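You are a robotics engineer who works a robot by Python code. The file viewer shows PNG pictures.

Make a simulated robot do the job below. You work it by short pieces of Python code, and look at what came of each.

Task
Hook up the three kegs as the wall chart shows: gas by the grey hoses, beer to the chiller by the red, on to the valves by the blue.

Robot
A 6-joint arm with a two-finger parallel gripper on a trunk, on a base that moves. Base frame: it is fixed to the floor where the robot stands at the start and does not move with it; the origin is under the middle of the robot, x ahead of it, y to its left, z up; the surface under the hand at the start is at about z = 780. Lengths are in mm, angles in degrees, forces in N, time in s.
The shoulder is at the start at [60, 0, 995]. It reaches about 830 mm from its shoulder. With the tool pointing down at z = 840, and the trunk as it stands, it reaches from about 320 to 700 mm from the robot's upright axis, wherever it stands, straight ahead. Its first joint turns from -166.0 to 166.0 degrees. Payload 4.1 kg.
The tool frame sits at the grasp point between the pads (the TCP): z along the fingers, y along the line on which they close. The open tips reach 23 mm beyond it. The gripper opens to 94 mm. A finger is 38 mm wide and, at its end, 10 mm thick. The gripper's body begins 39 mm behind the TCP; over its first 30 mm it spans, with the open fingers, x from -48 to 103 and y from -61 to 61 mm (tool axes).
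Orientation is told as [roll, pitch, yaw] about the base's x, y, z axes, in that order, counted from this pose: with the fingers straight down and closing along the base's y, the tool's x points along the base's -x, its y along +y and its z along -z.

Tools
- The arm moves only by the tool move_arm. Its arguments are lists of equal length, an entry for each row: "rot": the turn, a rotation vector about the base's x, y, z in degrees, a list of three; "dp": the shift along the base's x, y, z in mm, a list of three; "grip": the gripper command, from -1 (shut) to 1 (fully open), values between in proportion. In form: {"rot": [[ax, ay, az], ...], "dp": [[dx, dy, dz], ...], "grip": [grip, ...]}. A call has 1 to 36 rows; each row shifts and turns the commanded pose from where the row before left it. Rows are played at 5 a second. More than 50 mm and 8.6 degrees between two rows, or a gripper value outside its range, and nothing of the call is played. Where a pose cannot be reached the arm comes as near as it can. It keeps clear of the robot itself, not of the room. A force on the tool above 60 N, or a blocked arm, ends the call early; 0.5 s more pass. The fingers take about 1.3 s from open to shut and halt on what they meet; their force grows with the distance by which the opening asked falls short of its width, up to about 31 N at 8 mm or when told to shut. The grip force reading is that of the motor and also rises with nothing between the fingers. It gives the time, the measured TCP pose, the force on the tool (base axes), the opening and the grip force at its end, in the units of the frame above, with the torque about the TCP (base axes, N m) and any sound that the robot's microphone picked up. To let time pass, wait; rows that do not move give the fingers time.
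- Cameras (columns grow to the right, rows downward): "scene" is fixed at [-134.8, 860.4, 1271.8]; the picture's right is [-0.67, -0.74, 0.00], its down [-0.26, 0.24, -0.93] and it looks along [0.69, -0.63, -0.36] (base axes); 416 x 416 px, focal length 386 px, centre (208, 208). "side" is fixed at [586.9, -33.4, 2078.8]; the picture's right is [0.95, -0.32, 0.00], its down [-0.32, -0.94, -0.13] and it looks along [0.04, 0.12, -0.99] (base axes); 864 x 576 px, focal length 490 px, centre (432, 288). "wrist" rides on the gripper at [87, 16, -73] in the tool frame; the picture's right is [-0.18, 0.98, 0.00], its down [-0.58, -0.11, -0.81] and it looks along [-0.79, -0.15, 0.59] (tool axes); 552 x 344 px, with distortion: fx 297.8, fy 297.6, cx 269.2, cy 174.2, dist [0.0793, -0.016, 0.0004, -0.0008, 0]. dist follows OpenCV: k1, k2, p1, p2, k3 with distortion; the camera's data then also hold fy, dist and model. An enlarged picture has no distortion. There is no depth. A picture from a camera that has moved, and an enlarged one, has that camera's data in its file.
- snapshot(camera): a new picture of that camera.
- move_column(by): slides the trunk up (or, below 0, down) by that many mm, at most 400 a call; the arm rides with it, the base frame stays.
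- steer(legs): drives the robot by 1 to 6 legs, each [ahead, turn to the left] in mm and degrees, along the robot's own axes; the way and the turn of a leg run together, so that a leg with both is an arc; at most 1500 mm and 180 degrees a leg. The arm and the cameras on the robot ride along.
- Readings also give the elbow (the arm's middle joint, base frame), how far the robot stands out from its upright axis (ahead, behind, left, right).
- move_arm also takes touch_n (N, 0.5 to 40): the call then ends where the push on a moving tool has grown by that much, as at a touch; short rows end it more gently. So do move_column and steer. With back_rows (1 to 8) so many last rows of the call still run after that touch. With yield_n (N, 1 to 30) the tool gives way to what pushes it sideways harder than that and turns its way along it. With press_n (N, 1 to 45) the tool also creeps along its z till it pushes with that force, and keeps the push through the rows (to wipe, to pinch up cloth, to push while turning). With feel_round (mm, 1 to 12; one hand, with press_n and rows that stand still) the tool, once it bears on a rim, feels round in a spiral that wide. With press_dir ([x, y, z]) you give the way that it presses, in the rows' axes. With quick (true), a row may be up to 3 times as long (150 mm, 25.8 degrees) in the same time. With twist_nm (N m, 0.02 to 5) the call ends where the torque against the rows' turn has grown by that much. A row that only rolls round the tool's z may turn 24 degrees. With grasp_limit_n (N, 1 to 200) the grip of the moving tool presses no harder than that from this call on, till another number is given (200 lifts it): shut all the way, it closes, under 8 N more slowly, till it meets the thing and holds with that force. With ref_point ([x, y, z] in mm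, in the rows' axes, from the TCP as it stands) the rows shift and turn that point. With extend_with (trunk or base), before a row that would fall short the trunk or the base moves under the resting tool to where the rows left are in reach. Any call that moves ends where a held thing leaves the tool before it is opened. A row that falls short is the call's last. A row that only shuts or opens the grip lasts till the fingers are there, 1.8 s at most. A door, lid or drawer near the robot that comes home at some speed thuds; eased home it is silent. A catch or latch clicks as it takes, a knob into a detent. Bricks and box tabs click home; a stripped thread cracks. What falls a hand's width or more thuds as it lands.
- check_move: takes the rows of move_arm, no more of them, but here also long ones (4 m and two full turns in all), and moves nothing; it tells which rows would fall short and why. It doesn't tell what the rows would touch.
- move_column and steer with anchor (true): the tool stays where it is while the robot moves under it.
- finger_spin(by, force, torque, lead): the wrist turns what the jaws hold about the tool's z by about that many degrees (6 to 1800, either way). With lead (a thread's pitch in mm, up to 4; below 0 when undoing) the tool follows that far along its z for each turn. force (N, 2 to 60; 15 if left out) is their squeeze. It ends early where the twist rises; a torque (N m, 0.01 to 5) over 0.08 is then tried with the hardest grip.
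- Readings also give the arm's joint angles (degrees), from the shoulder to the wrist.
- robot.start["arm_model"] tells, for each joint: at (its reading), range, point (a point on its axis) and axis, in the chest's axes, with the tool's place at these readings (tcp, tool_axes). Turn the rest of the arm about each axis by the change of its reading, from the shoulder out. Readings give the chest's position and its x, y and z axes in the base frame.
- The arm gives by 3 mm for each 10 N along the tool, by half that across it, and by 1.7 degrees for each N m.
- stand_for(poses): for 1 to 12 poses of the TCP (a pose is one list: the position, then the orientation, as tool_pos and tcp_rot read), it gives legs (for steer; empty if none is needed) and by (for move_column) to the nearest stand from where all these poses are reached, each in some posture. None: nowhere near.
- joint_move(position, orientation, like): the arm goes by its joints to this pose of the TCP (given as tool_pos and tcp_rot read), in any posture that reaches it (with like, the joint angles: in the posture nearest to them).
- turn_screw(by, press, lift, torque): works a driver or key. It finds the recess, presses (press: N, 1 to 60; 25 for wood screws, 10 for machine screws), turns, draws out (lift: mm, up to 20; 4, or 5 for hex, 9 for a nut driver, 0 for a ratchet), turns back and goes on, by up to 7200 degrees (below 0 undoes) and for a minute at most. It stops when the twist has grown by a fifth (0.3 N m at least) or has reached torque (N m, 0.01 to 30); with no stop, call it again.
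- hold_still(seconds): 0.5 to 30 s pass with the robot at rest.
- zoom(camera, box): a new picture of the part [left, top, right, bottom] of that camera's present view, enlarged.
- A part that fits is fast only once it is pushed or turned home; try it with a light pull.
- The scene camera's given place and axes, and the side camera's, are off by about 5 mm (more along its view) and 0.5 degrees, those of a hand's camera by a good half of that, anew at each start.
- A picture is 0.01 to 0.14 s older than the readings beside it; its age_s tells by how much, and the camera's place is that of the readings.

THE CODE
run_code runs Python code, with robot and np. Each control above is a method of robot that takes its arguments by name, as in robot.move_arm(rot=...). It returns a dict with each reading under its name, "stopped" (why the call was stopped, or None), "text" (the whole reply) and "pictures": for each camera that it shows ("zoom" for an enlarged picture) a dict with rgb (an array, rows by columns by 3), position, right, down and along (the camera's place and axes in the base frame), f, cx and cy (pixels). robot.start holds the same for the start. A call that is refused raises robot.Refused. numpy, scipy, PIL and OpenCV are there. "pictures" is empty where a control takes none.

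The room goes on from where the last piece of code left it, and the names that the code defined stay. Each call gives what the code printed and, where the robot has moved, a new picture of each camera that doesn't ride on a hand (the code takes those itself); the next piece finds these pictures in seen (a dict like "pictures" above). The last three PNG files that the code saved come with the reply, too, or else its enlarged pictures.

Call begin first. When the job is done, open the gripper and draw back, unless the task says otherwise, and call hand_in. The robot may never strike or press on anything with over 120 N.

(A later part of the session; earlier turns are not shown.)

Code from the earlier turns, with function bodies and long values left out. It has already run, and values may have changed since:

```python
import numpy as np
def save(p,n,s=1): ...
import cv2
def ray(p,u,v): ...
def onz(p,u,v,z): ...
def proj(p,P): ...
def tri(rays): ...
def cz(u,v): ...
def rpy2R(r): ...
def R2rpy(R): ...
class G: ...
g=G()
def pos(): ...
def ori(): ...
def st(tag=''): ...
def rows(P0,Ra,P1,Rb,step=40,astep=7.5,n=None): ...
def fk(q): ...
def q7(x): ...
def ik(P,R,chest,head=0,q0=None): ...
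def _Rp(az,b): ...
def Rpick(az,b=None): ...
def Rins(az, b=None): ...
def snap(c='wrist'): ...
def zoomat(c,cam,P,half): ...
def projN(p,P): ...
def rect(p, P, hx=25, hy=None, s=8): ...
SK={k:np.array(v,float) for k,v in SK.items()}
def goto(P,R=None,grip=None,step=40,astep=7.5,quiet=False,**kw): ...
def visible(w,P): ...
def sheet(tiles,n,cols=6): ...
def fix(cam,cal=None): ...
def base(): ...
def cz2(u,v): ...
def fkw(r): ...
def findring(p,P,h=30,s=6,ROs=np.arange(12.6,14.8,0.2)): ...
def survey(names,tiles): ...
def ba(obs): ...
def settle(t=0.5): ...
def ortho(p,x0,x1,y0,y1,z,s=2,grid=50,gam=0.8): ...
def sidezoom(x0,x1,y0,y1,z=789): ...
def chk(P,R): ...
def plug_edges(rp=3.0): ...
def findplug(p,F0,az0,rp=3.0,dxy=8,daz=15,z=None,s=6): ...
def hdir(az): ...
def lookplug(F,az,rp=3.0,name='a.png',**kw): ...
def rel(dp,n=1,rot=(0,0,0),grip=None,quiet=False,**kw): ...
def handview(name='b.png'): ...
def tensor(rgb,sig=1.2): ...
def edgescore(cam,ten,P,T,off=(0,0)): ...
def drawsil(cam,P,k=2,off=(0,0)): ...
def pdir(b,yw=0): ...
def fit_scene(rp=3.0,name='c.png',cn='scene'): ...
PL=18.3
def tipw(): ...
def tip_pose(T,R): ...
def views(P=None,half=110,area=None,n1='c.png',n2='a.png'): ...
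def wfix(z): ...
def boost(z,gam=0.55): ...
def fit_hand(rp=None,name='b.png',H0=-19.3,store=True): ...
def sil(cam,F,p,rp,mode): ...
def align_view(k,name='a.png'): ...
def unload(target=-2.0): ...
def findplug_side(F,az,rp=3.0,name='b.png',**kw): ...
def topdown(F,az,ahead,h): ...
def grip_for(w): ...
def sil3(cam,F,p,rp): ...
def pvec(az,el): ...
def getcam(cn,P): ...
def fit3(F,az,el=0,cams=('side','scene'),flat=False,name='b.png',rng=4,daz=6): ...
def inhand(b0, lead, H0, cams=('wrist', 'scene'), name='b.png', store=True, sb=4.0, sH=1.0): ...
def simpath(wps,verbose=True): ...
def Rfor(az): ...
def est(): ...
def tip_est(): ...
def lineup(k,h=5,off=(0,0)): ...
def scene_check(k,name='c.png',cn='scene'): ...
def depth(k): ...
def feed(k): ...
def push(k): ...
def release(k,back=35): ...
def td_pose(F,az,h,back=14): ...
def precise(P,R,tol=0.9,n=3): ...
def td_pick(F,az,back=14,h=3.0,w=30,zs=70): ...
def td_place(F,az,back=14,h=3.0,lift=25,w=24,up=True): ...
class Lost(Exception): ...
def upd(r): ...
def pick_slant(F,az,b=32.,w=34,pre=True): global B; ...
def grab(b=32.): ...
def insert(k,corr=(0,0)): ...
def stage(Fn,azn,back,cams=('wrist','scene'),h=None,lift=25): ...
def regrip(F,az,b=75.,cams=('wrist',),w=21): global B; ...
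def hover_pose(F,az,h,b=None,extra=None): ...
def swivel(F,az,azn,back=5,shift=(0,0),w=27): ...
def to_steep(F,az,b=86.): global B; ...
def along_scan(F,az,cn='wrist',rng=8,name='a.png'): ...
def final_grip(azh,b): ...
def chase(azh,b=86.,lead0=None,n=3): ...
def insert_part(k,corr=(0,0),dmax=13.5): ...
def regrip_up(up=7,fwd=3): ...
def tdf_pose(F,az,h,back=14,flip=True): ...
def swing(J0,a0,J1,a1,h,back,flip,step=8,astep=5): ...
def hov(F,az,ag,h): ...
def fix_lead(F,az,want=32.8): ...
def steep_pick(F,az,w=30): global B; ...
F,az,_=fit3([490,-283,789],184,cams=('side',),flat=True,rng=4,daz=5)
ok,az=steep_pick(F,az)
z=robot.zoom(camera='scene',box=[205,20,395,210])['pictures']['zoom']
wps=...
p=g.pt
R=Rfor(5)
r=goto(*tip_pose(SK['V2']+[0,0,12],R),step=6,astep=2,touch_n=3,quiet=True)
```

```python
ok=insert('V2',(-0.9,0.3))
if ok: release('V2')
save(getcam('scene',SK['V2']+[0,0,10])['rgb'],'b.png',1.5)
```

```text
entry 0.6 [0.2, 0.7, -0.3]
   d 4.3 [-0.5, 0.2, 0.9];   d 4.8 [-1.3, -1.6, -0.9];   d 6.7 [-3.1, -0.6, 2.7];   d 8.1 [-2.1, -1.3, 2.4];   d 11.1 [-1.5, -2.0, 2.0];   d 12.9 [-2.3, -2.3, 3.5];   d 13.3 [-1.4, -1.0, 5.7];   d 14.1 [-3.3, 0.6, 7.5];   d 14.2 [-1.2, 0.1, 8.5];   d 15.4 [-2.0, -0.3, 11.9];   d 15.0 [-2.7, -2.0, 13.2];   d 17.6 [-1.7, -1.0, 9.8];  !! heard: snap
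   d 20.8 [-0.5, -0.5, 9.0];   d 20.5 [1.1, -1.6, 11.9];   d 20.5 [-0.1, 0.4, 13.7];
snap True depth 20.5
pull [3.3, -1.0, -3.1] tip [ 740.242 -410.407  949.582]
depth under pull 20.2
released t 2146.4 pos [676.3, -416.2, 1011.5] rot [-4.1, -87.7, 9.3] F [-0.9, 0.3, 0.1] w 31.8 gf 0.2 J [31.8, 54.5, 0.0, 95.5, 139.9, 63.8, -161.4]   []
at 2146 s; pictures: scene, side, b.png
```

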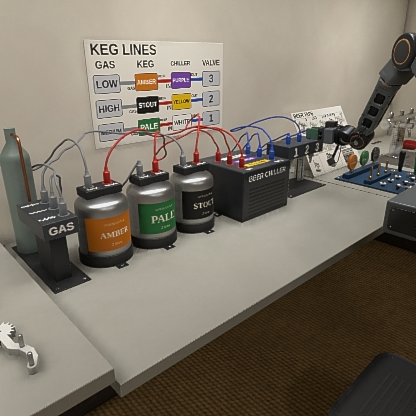

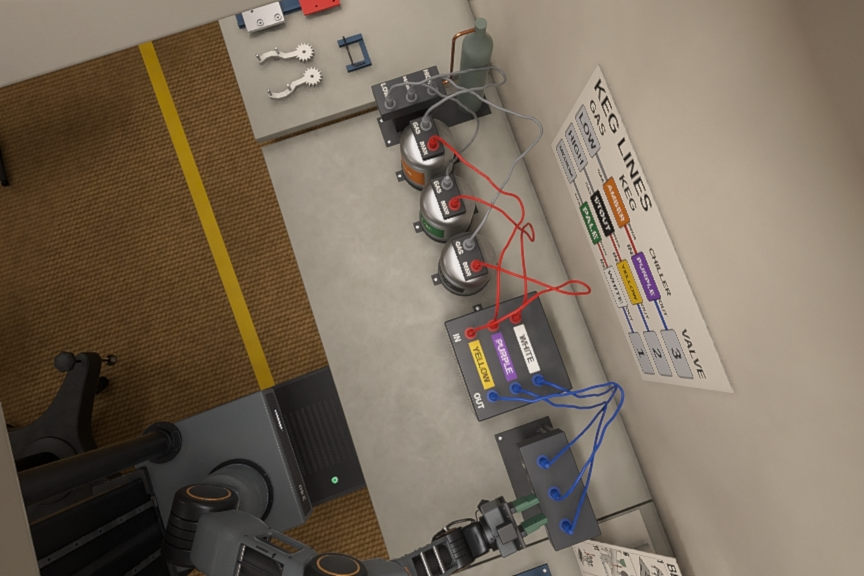

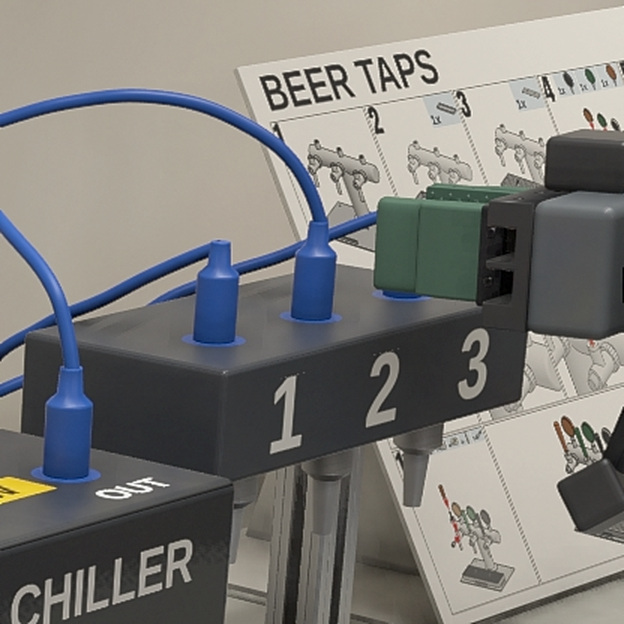

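```python
wps=[([620,-415,1070],Rins(8,86)),([570,-380,1160],Rins(15,62)),([510,-330,1200],Rins(8,25)),([430,-330,1230],Rins(0,0.01))]
print(simpath(wps))
for w in wps: goto(*w,step=25,astep=4,quiet=True)
rel([0,0,0],grip=1,quiet=True); settle(3); st()
tiles=[]
for k in ['LOW','MED','HIGH','Ag','Ab','Pg','Pb','Sg','Sb','Wi','Pi','Yi','Wo','Po','Yo','V1','V2','V3']:
    z=getcam('scene',SK[k]+[0,0,15]); d=np.linalg.norm(SK[k]-z['position']); ppm=z['f']/d
    u,v=proj(z,SK[k]+[0,0,16]); h=int(34*ppm)
    im=cv2.copyMakeBorder(z['rgb'],h,h,h,h,cv2.BORDER_CONSTANT)[int(v):int(v)+2*h,int(u):int(u)+2*h]
    im=cv2.resize(im,(260,260),interpolation=cv2.INTER_CUBIC).copy(); cv2.putText(im,k,(4,20),0,.7,(255,255,0),2); tiles.append(im)
sheet(tiles,'a.png',cols=6)
z=robot.zoom(camera='scene',box=[78,32,232,158])['pictures']['zoom']; save(z['rgb'],'b.png',2)
z=robot.zoom(camera='side',box=[340,10,680,560])['pictures']['zoom']; save(z['rgb'],'c.png',2)
```

```text
wp [ 620. -415. 1070.] q [  36.571   40.457    0.     109.023  131.32    64.408 -157.54 ] maxstep 7 err 0.0 min|j6| 64
  wp [ 570. -380. 1160.] q [  36.452   15.492    0.     114.384   90.542   42.285 -119.666] maxstep 18 err 0.0 min|j6| 42
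  wp [ 510. -330. 1200.] q [ 24.876   2.43    0.    109.118  17.075  47.951 -40.27 ] maxstep 18 err 0.0 min|j6| 36
  wp [ 430. -330. 1230.] q [ 23.742  -0.983   0.    104.897  -0.001  76.061 -21.942] maxstep 9 err 0.0 min|j6| 57
True
 t 2158.1 pos [429.0, -331.3, 1229.3] rot [0.1, -0.2, -0.1] F [-0.5, 0.6, -0.1] w 94.0 gf 0.1 J [23.7, -1.0, 0.0, 105.1, 0.1, 75.7, -21.9]   []
at 2158 s; pictures: scene, side, a.png, b.png, c.png
```

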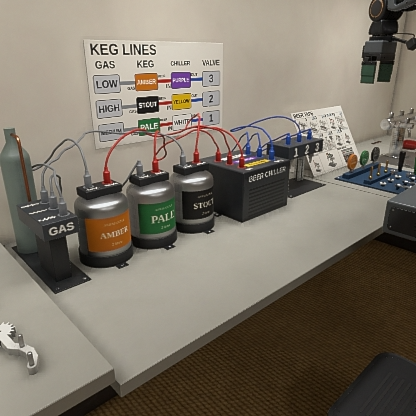

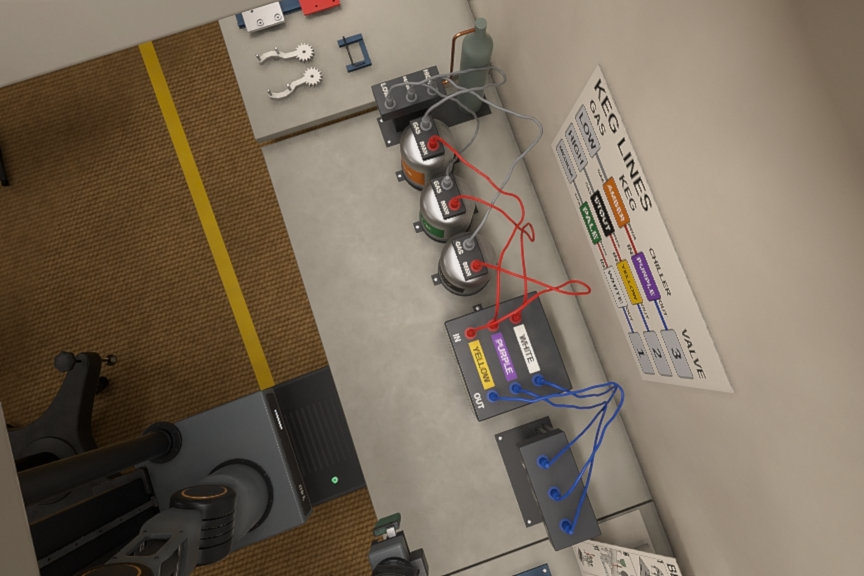

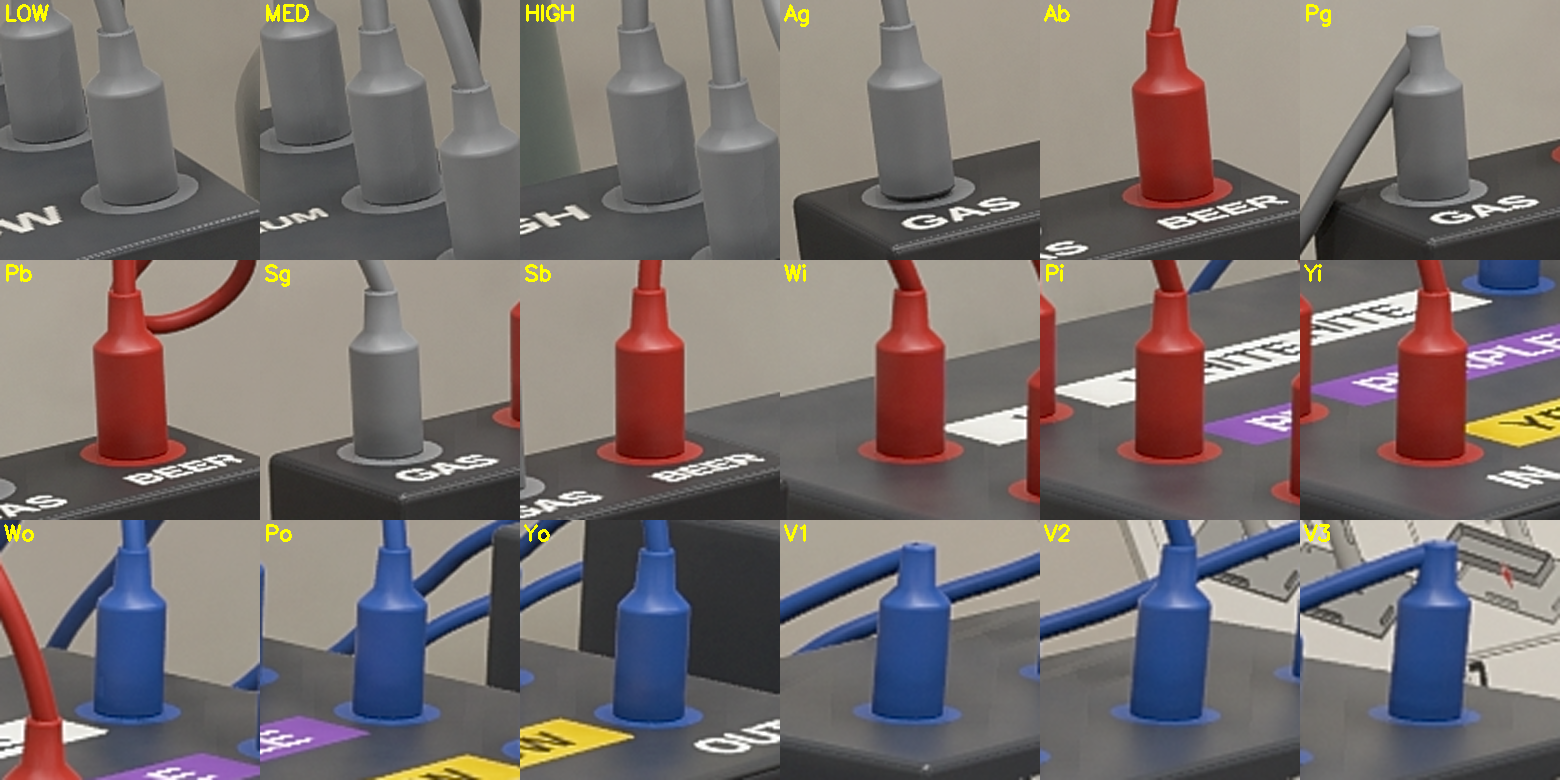

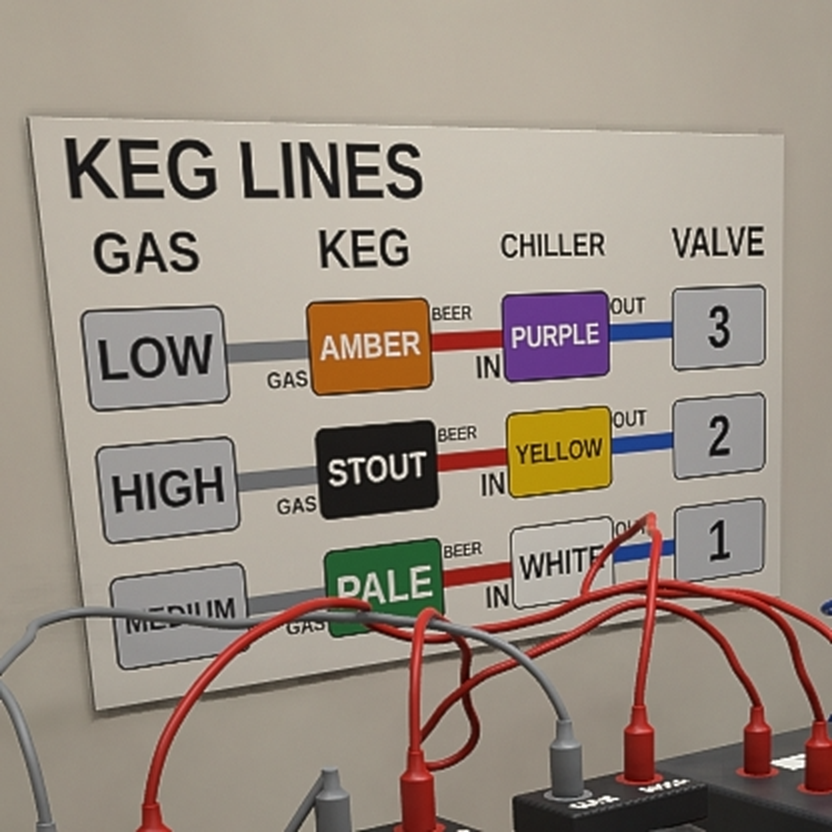

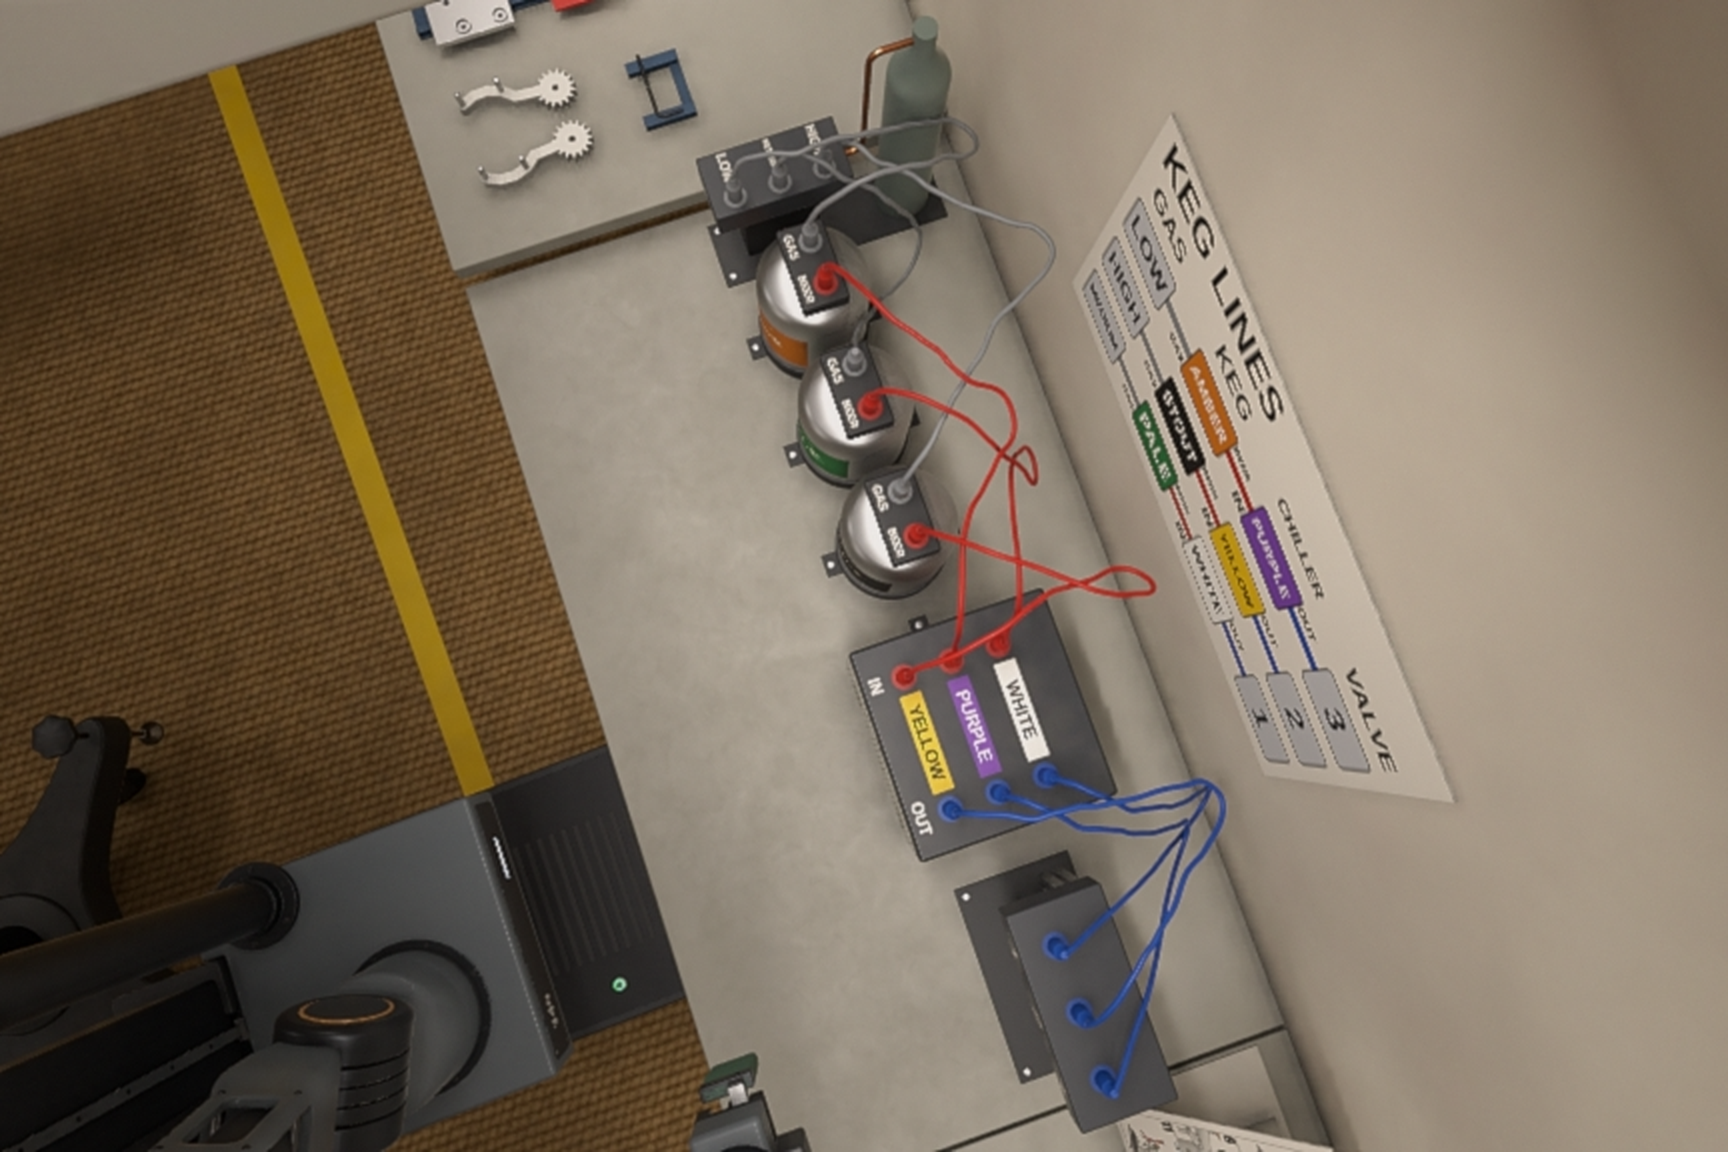

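```python
def seat_view(ks,name):
    tiles=[]
    for k in ks:
        u,v=proj(snap('scene'),SK[k]+[0,0,18])
        z=getcam('scene',SK[k]+[0,0,15]); d=np.linalg.norm(SK[k]-z['position']); ppm=z['f']/d
        u,v=proj(z,SK[k]+[0,0,18]); h=30*ppm; s=500/(2*h)
        M=np.array([[s,0,-(u-h)*s],[0,s,-(v-h)*s]]); im=cv2.warpAffine(z['rgb'],M,(500,500),flags=cv2.INTER_CUBIC)
        for dz in (0,42):
            a,b=(proj(z,SK[k]+[0,0,dz])-[u-h,v-h])*s; cv2.line(im,(int(a)-130,int(b)),(int(a)-95,int(b)),(0,255,0),1); cv2.line(im,(int(a)+40,int(b)),(int(a)+130,int(b)),(0,255,0),1)
        cv2.putText(im,k,(4,24),0,.9,(255,255,0),2); tiles.append(im)
    save(np.hstack(tiles),name)
seat_view(['Ag','Ab','Pg'],'a.png')
seat_view(['LOW','MED','HIGH'],'b.png')
```

```text
at 2158 s; pictures: a.png, b.png
```

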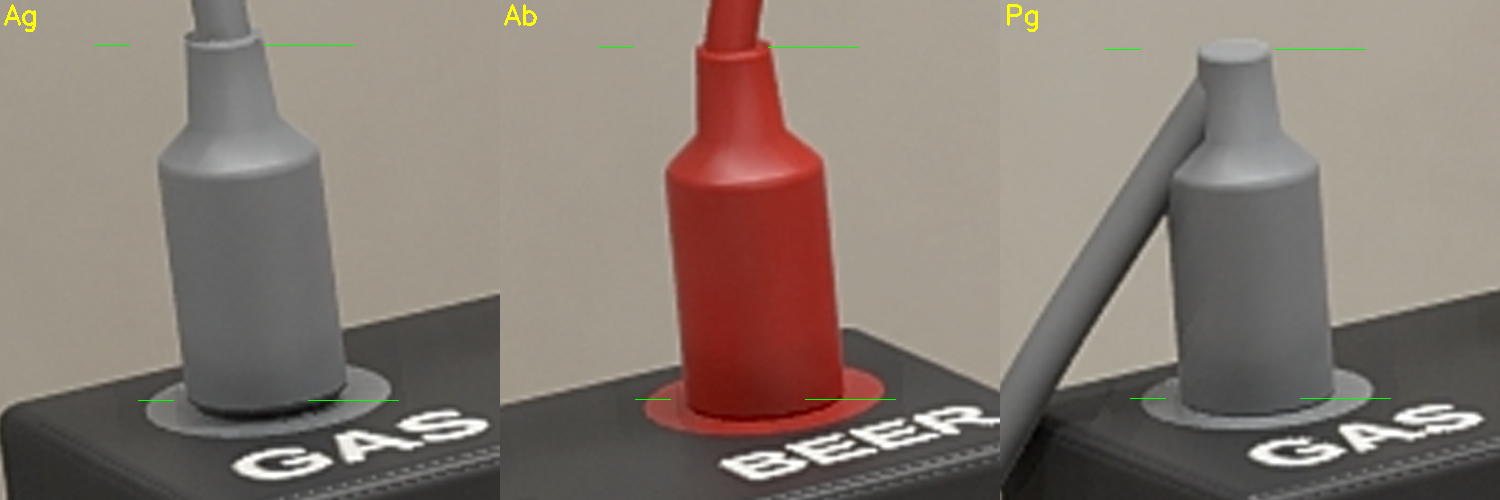

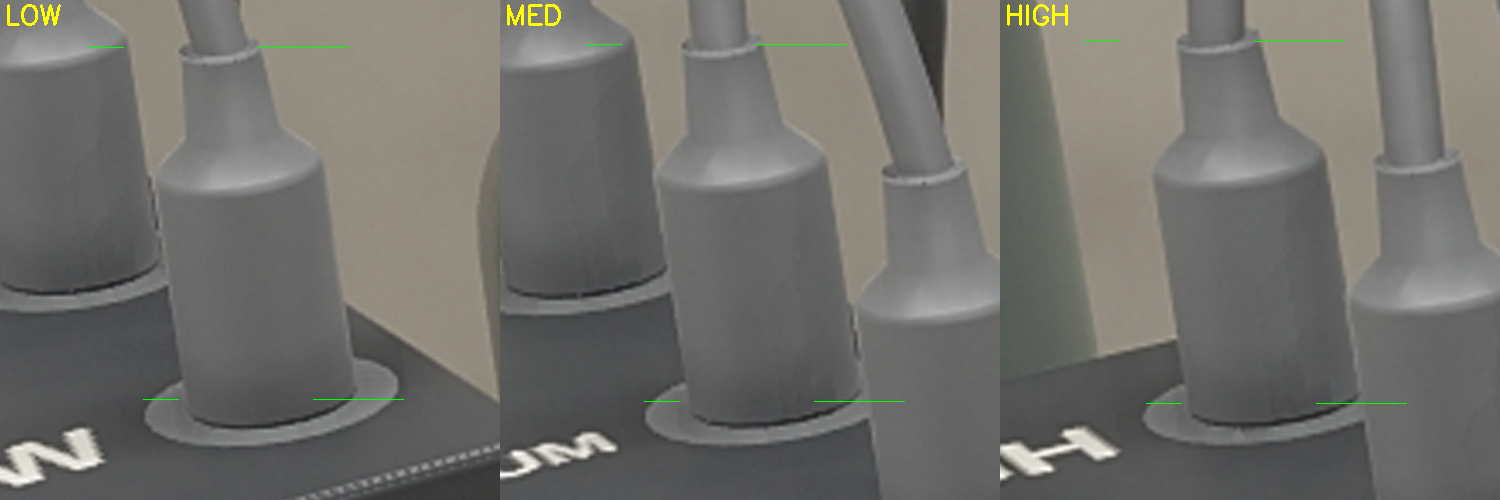

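```python
bx,by,bh=base()
goto([bx+390,by+10,1250],Rins(0,0.01),step=25,quiet=True,grip=grip_for(34)); settle()
r=robot.steer(legs=[[-72,0]]); upd(r); print(r['stopped'],base())
r=robot.steer(legs=[[0,90-base()[2]],[400,0],[0,-90]]); upd(r); print(r['stopped'],base(),r['stands out']); st()
```

```text
None [-41.0, -198.4, 1.7]
None [-62.1, 197.0, 1.8] [438.0, 260.0, 275.0, 268.0]
 t 2171.7 pos [328.9, 211.7, 1248.6] rot [0.1, 0.3, 0.4] F [0.1, 0.2, 0.5] w 34.1 gf 0.1 J [-0.1, -8.0, 0.0, 109.0, 0.0, 79.3, 1.5]   []
at 2172 s; pictures: scene, side
```

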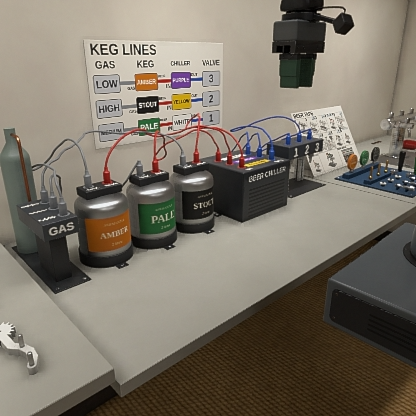

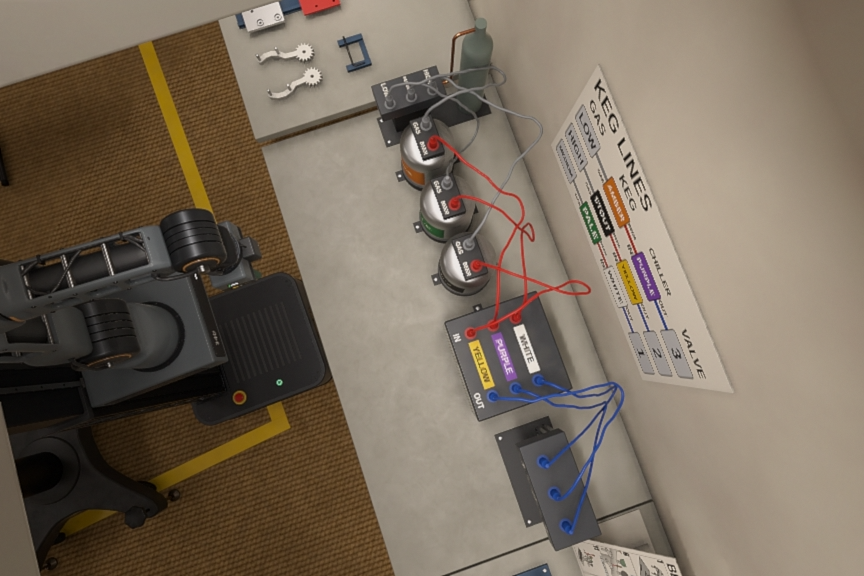

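```python
r=robot.steer(legs=[[88,0]]); upd(r); print(r['stopped'],base())
g.pt=pdir(86); g.Ft=26.0*pdir(86)-14.0*np.array([np.cos(np.radians(86)),0,-np.sin(np.radians(86))])
R=Rfor(-2); T=SK['Ag']+[0,0,-PL+1.2]; Pg_,_=tip_pose(T,R); hh=hdir(-2)
wps=[([500,380,1200],Rins(-15,20)),([570,460,1150],Rins(-15,60)),(Pg_-100*hh+[0,0,50],R),(Pg_-50*hh+[0,0,3],R),(Pg_,R)]
print(simpath(wps))
for w in wps[:3]: goto(*w,step=20,astep=4,quiet=True,grip=grip_for(32))
r=goto(*wps[3],step=8,quiet=True,touch_n=2.5); precise(*wps[3],1.0,2); st()
save(getcam('side',SK['Ag']+[-20,0,10])['rgb'],'a.png',1.2)
```

```text
None [29.9, 202.0, 1.7]
  wp [ 500.  380. 1200.] q [-26.877   6.774   0.    103.162 -16.45   56.393  51.08 ] maxstep 13 err 0.0 min|j6| 56
  wp [ 570.  460. 1150.] q [-39.932  23.182   0.    104.184 -81.492  46.999 114.828] maxstep 15 err 0.0 min|j6| 43
  wp [ 633.515  474.328 1057.2  ] q [ -35.242   45.688    0.     101.655 -134.475   61.491  157.291] maxstep 21 err 0.0 min|j6| 48
  wp [ 683.485  472.583 1010.2  ] q [ -31.644   57.04     0.      88.784 -137.693   59.023  157.722] maxstep 7 err 0.0 min|j6| 59
  wp [ 733.454  470.838 1007.2  ] q [ -28.587   63.039    0.      76.114 -138.027   52.826  153.988] maxstep 7 err 0.0 min|j6| 53
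True
 t 2185.4 pos [685.1, 472.1, 1011.3] rot [1.1, -85.9, -3.1] F [0.1, 0.1, 0.0] w 31.7 gf 0.0 J [-31.1, 56.9, 0.0, 88.7, -137.8, 58.6, 157.7]   []
at 2185 s; pictures: scene, side, a.png
```

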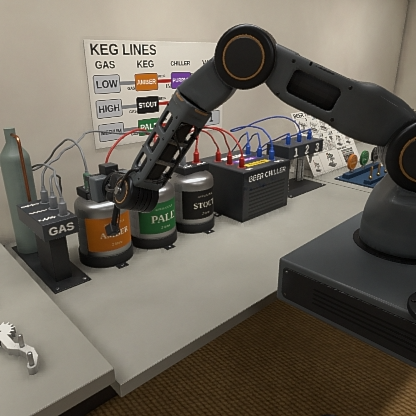

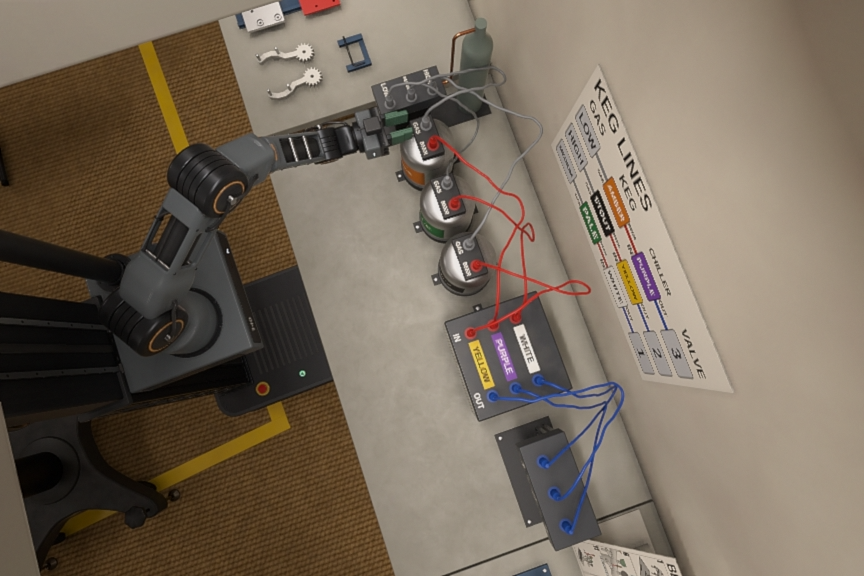

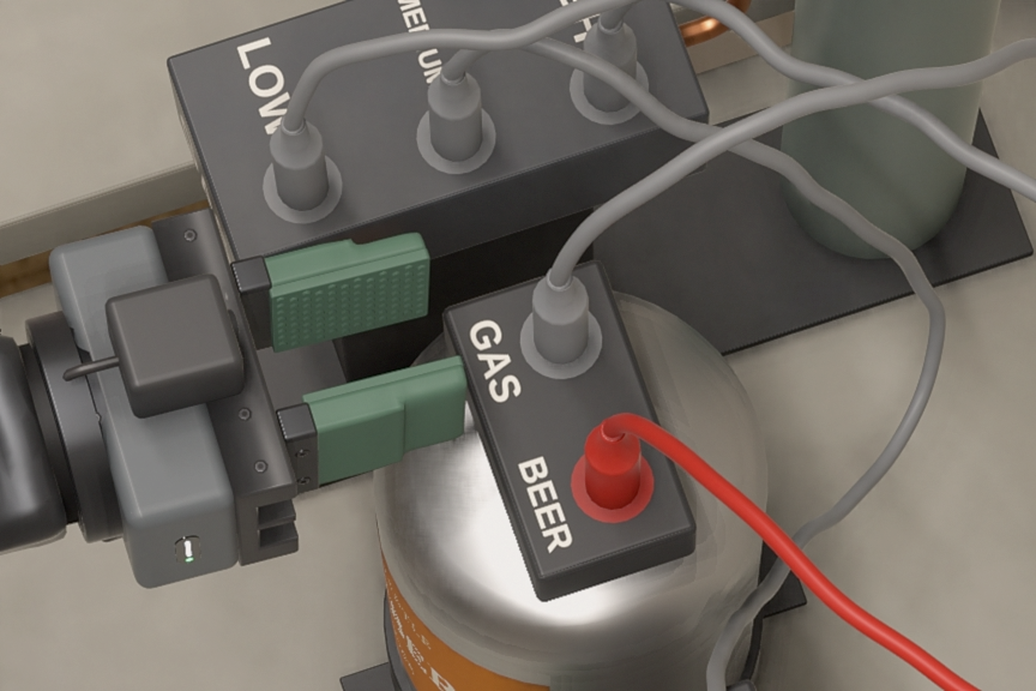

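```python
r=goto(Pg_,R,step=4,quiet=True,touch_n=2.5); assert not r['stopped']
precise(Pg_,R,0.8,3); st()
rel([0,0,0],grip=grip_for(22),quiet=True); settle(0.5)
rel([0,0,0],grip=-1,quiet=True); settle(); st('closed')
z0=est()[0][2]
for i in range(14):
    f=np.array(g.r['wrist_force']); lat=np.clip(f[:2]*0.15,-.7,.7)*(np.abs(f[:2])>1.3)
    r=rel([lat[0],lat[1],-1.2],n=2,quiet=True); r2=settle(0.5)
    print(round(z0-est()[0][2],1),r2['wrist_force'],end='; ')
    if r['stopped'] or r2['wrist_force'][2]>13: break
for i in range(10):
    f=g.r['wrist_force'][2]
    if f<5: break
    rel([0,0,1.2],n=2,quiet=True); settle(0.5)
print('\n',g.r['wrist_force'])
rel([0,0,0],grip=grip_for(32),quiet=True); settle(0.5)
rel(-12*hh+[0,0,5],n=3,quiet=True); rel(-40*hh+[0,0,15],n=4,quiet=True)
wps=[([620,465,1070],Rins(-8,86)),([570,440,1160],Rins(-15,60)),([500,330,1220],Rins(-15,20)),([430,215,1250],Rins(0,0.01))]
for w in wps: goto(*w,step=22,astep=4,quiet=True)
rel([0,0,0],grip=1,quiet=True); settle(3); st()
seat_view(['Ag','Ab','Pg'],'a.png')
```

```text
t 2190.8 pos [734.8, 471.5, 1007.2] rot [1.0, -85.9, -3.1] F [-0.4, -0.6, 0.1] w 31.7 gf 0.1 J [-28.1, 62.9, 0.0, 76.1, -138.0, 52.5, 154.0]   []
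closed t 2193.4 pos [736.3, 471.2, 1007.8] rot [-2.5, -86.4, 0.6] F [1.8, 2.1, -0.3] w 16.2 gf 30.9 J [-28.1, 63.2, 0.0, 75.8, -138.4, 52.9, 154.0]   []
0.0 [-0.7, 0.8, 3.0]; 0.1 [0.4, 0.2, 4.2]; 0.4 [1.4, 0.8, 5.6]; 0.4 [1.8, 0.4, 7.9]; 0.7 [2.6, 2.1, 8.3]; 2.2 [-0.3, 0.2, 11.2]; 2.2 [-0.3, -1.2, 12.1]; 2.2 [-1.5, 0.1, 15.0]; 
 [2.0, -0.4, 3.5]
 t 2223.2 pos [430.5, 213.4, 1251.0] rot [-0.2, 0.1, -0.1] F [0.1, -0.1, -0.8] w 93.7 gf 0.1 J [0.1, -5.7, 0.0, 106.5, -0.3, 79.4, 2.0]   []
at 2223 s; pictures: scene, side, a.png
```

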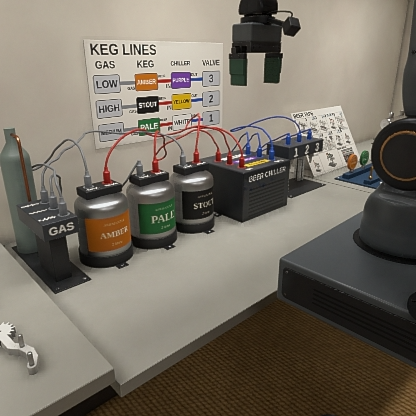

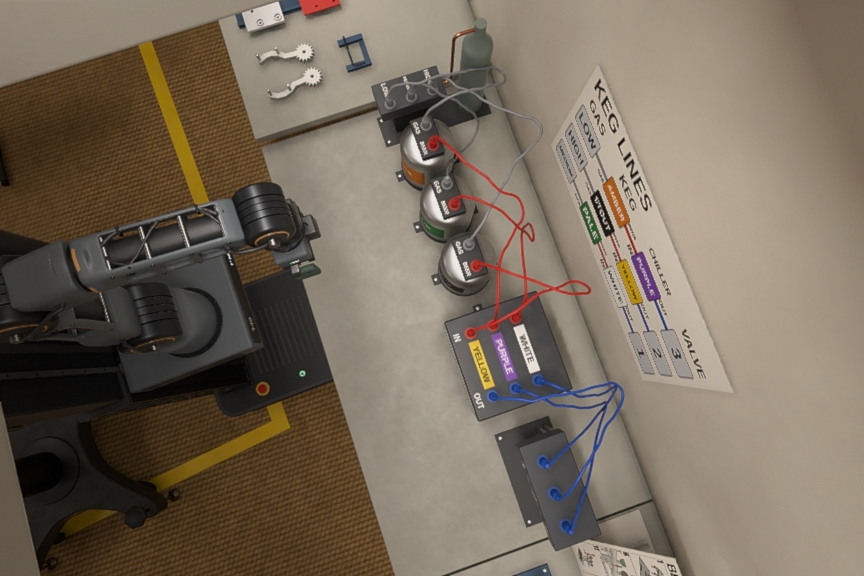

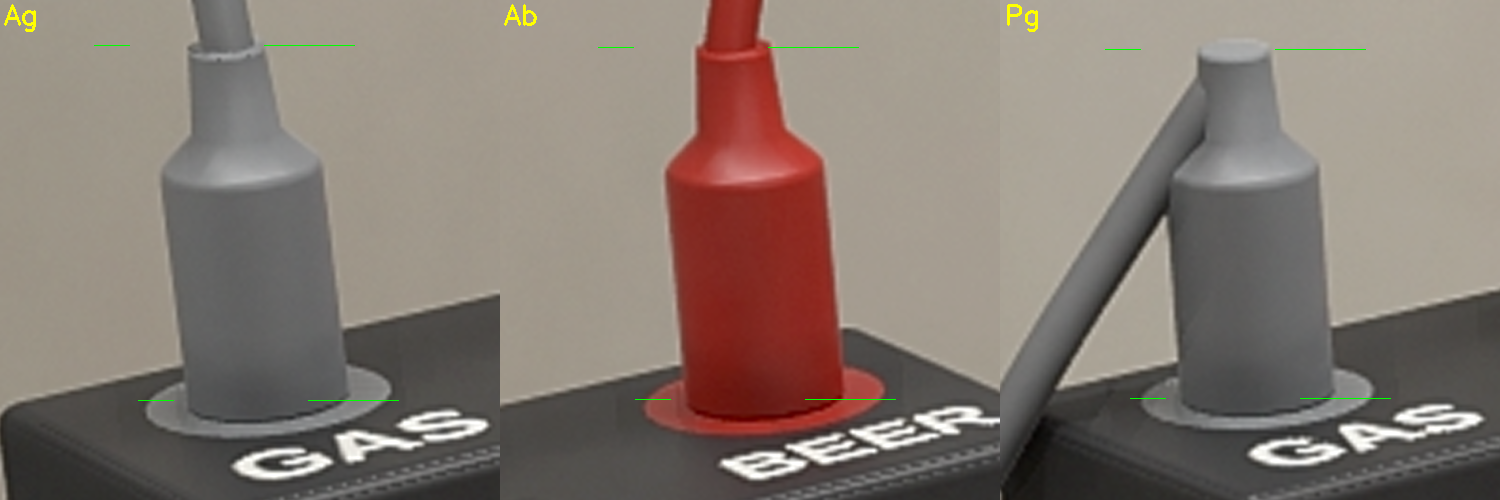

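```python
r=robot.hold_still(seconds=10); upd(r); print([l for l in r['text'].split('\n') if 'heard' in l], r['gripper_width'])
tiles=[]
for k in ['LOW','MED','HIGH','Ag','Ab','Pg','Pb','Sg','Sb','Wi','Pi','Yi','Wo','Po','Yo','V1','V2','V3']:
    z=getcam('scene',SK[k]+[0,0,15]); d=np.linalg.norm(SK[k]-z['position']); ppm=z['f']/d
    u,v=proj(z,SK[k]+[0,0,18]); h=30*ppm; s=260/(2*h)
    im=cv2.warpAffine(z['rgb'],np.array([[s,0,-(u-h)*s],[0,s,-(v-h)*s]]),(260,260),flags=cv2.INTER_CUBIC)
    cv2.putText(im,k,(4,20),0,.7,(255,255,0),2); tiles.append(im)
sheet(tiles,'a.png',cols=6)
z=robot.zoom(camera='side',box=[365,30,565,260])['pictures']['zoom']; save(z['rgb'],'b.png',1.6)
z=robot.zoom(camera='scene',box=[0,100,200,260])['pictures']['zoom']; save(z['rgb'],'c.png',2.2)
```

```text
[] 93.7
at 2233 s; pictures: scene, side, a.png, b.png, c.png
```

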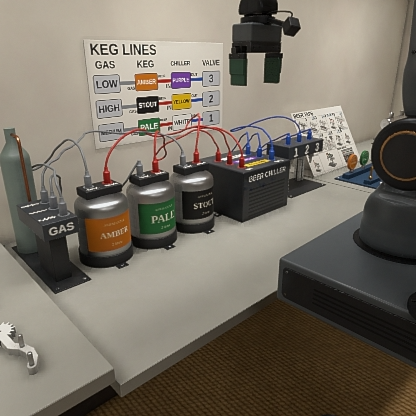

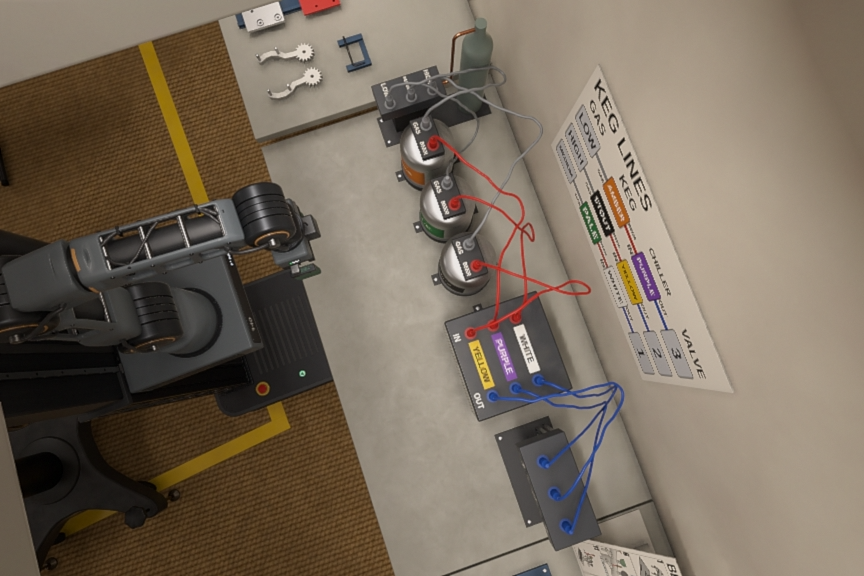

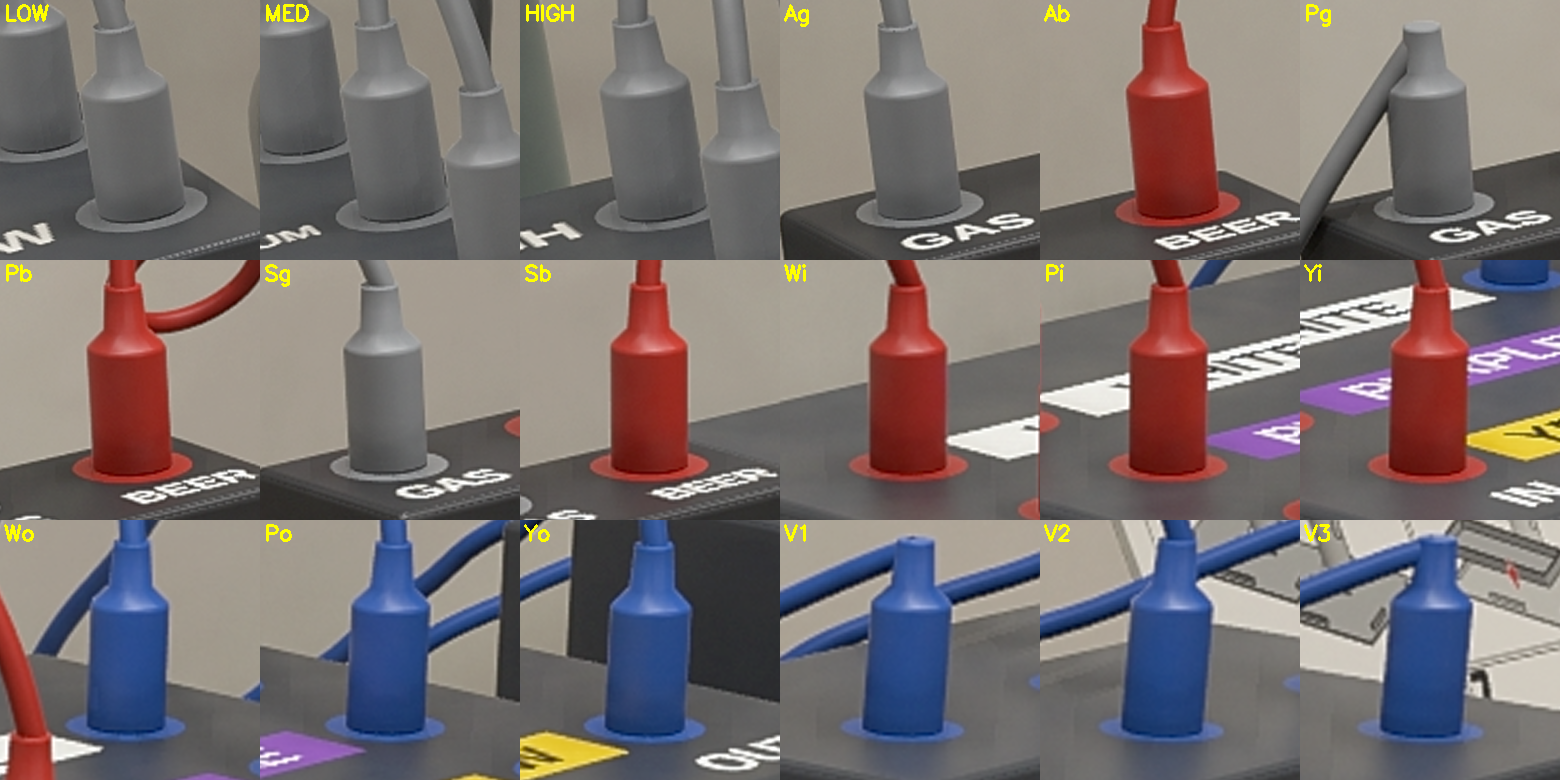

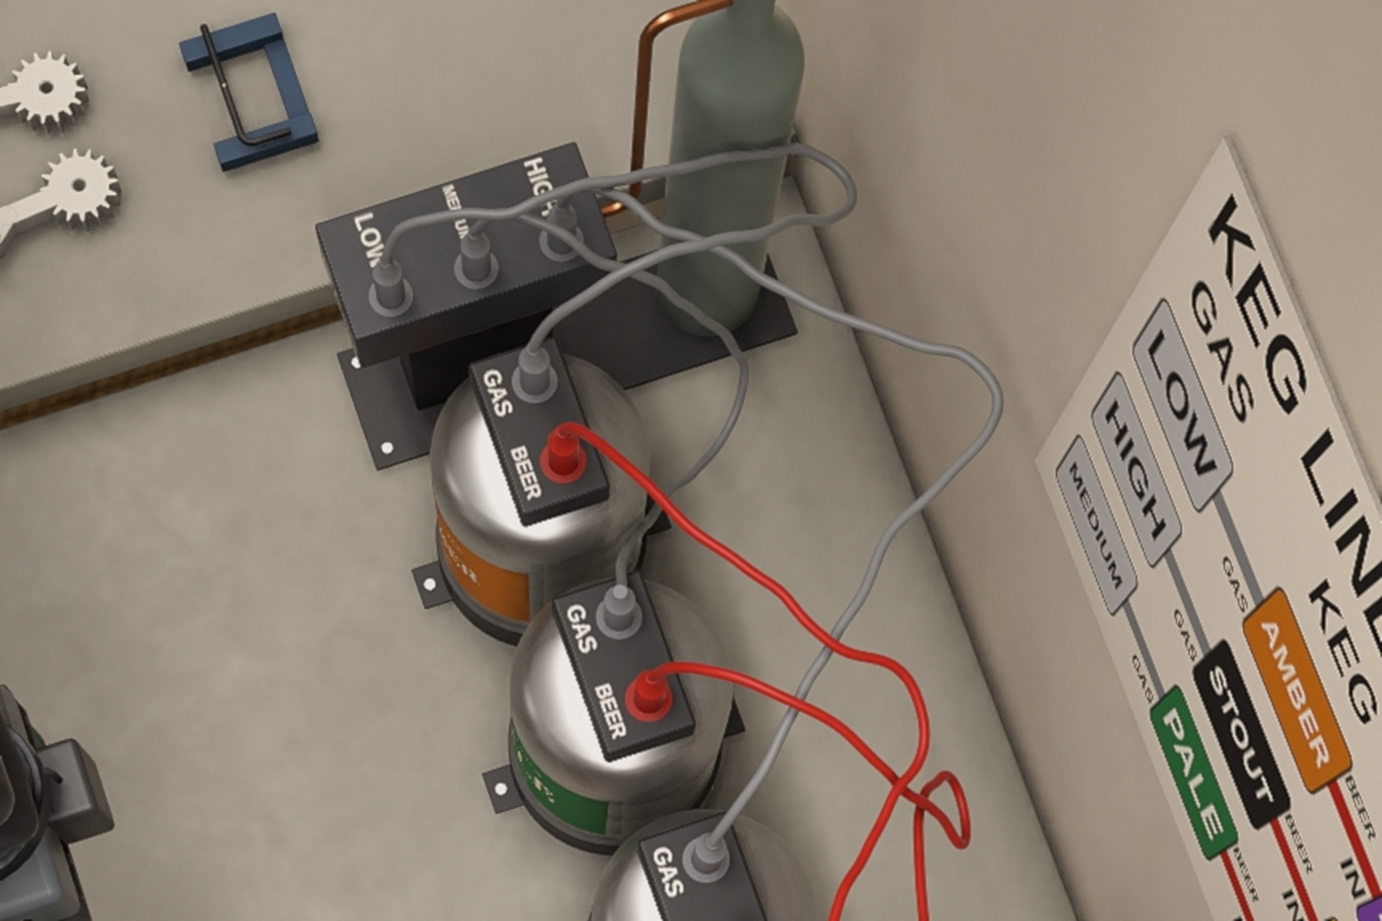

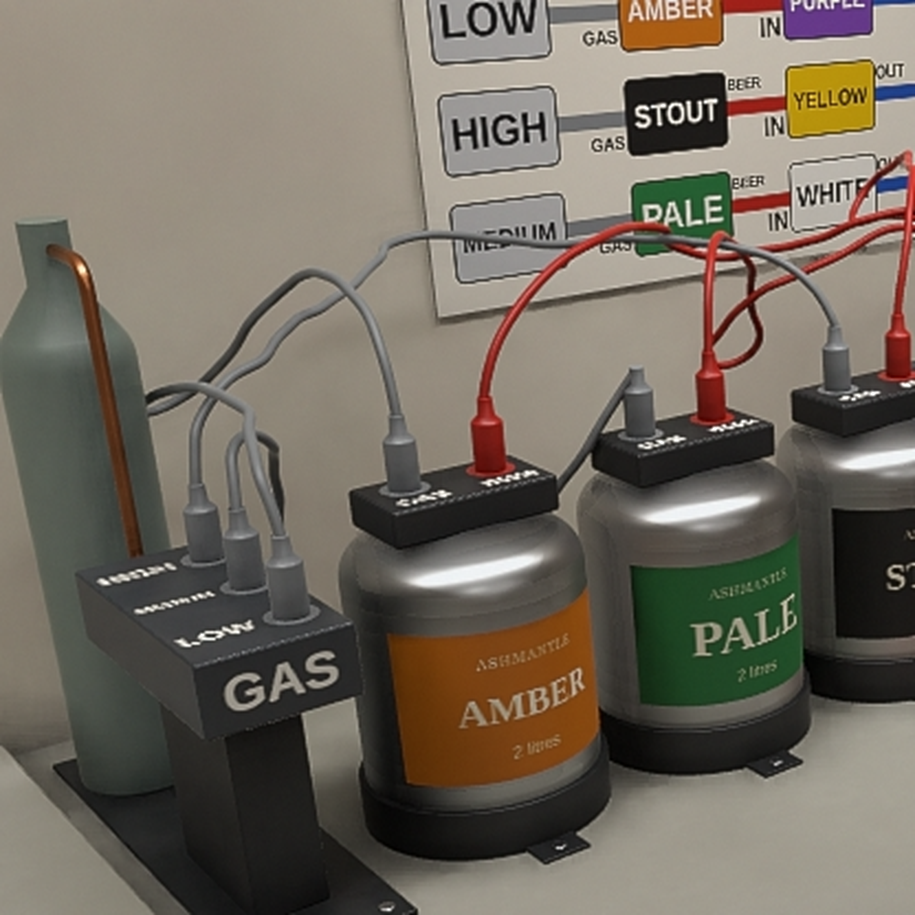

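Request:
hand_in()

```text
Handed in.
```

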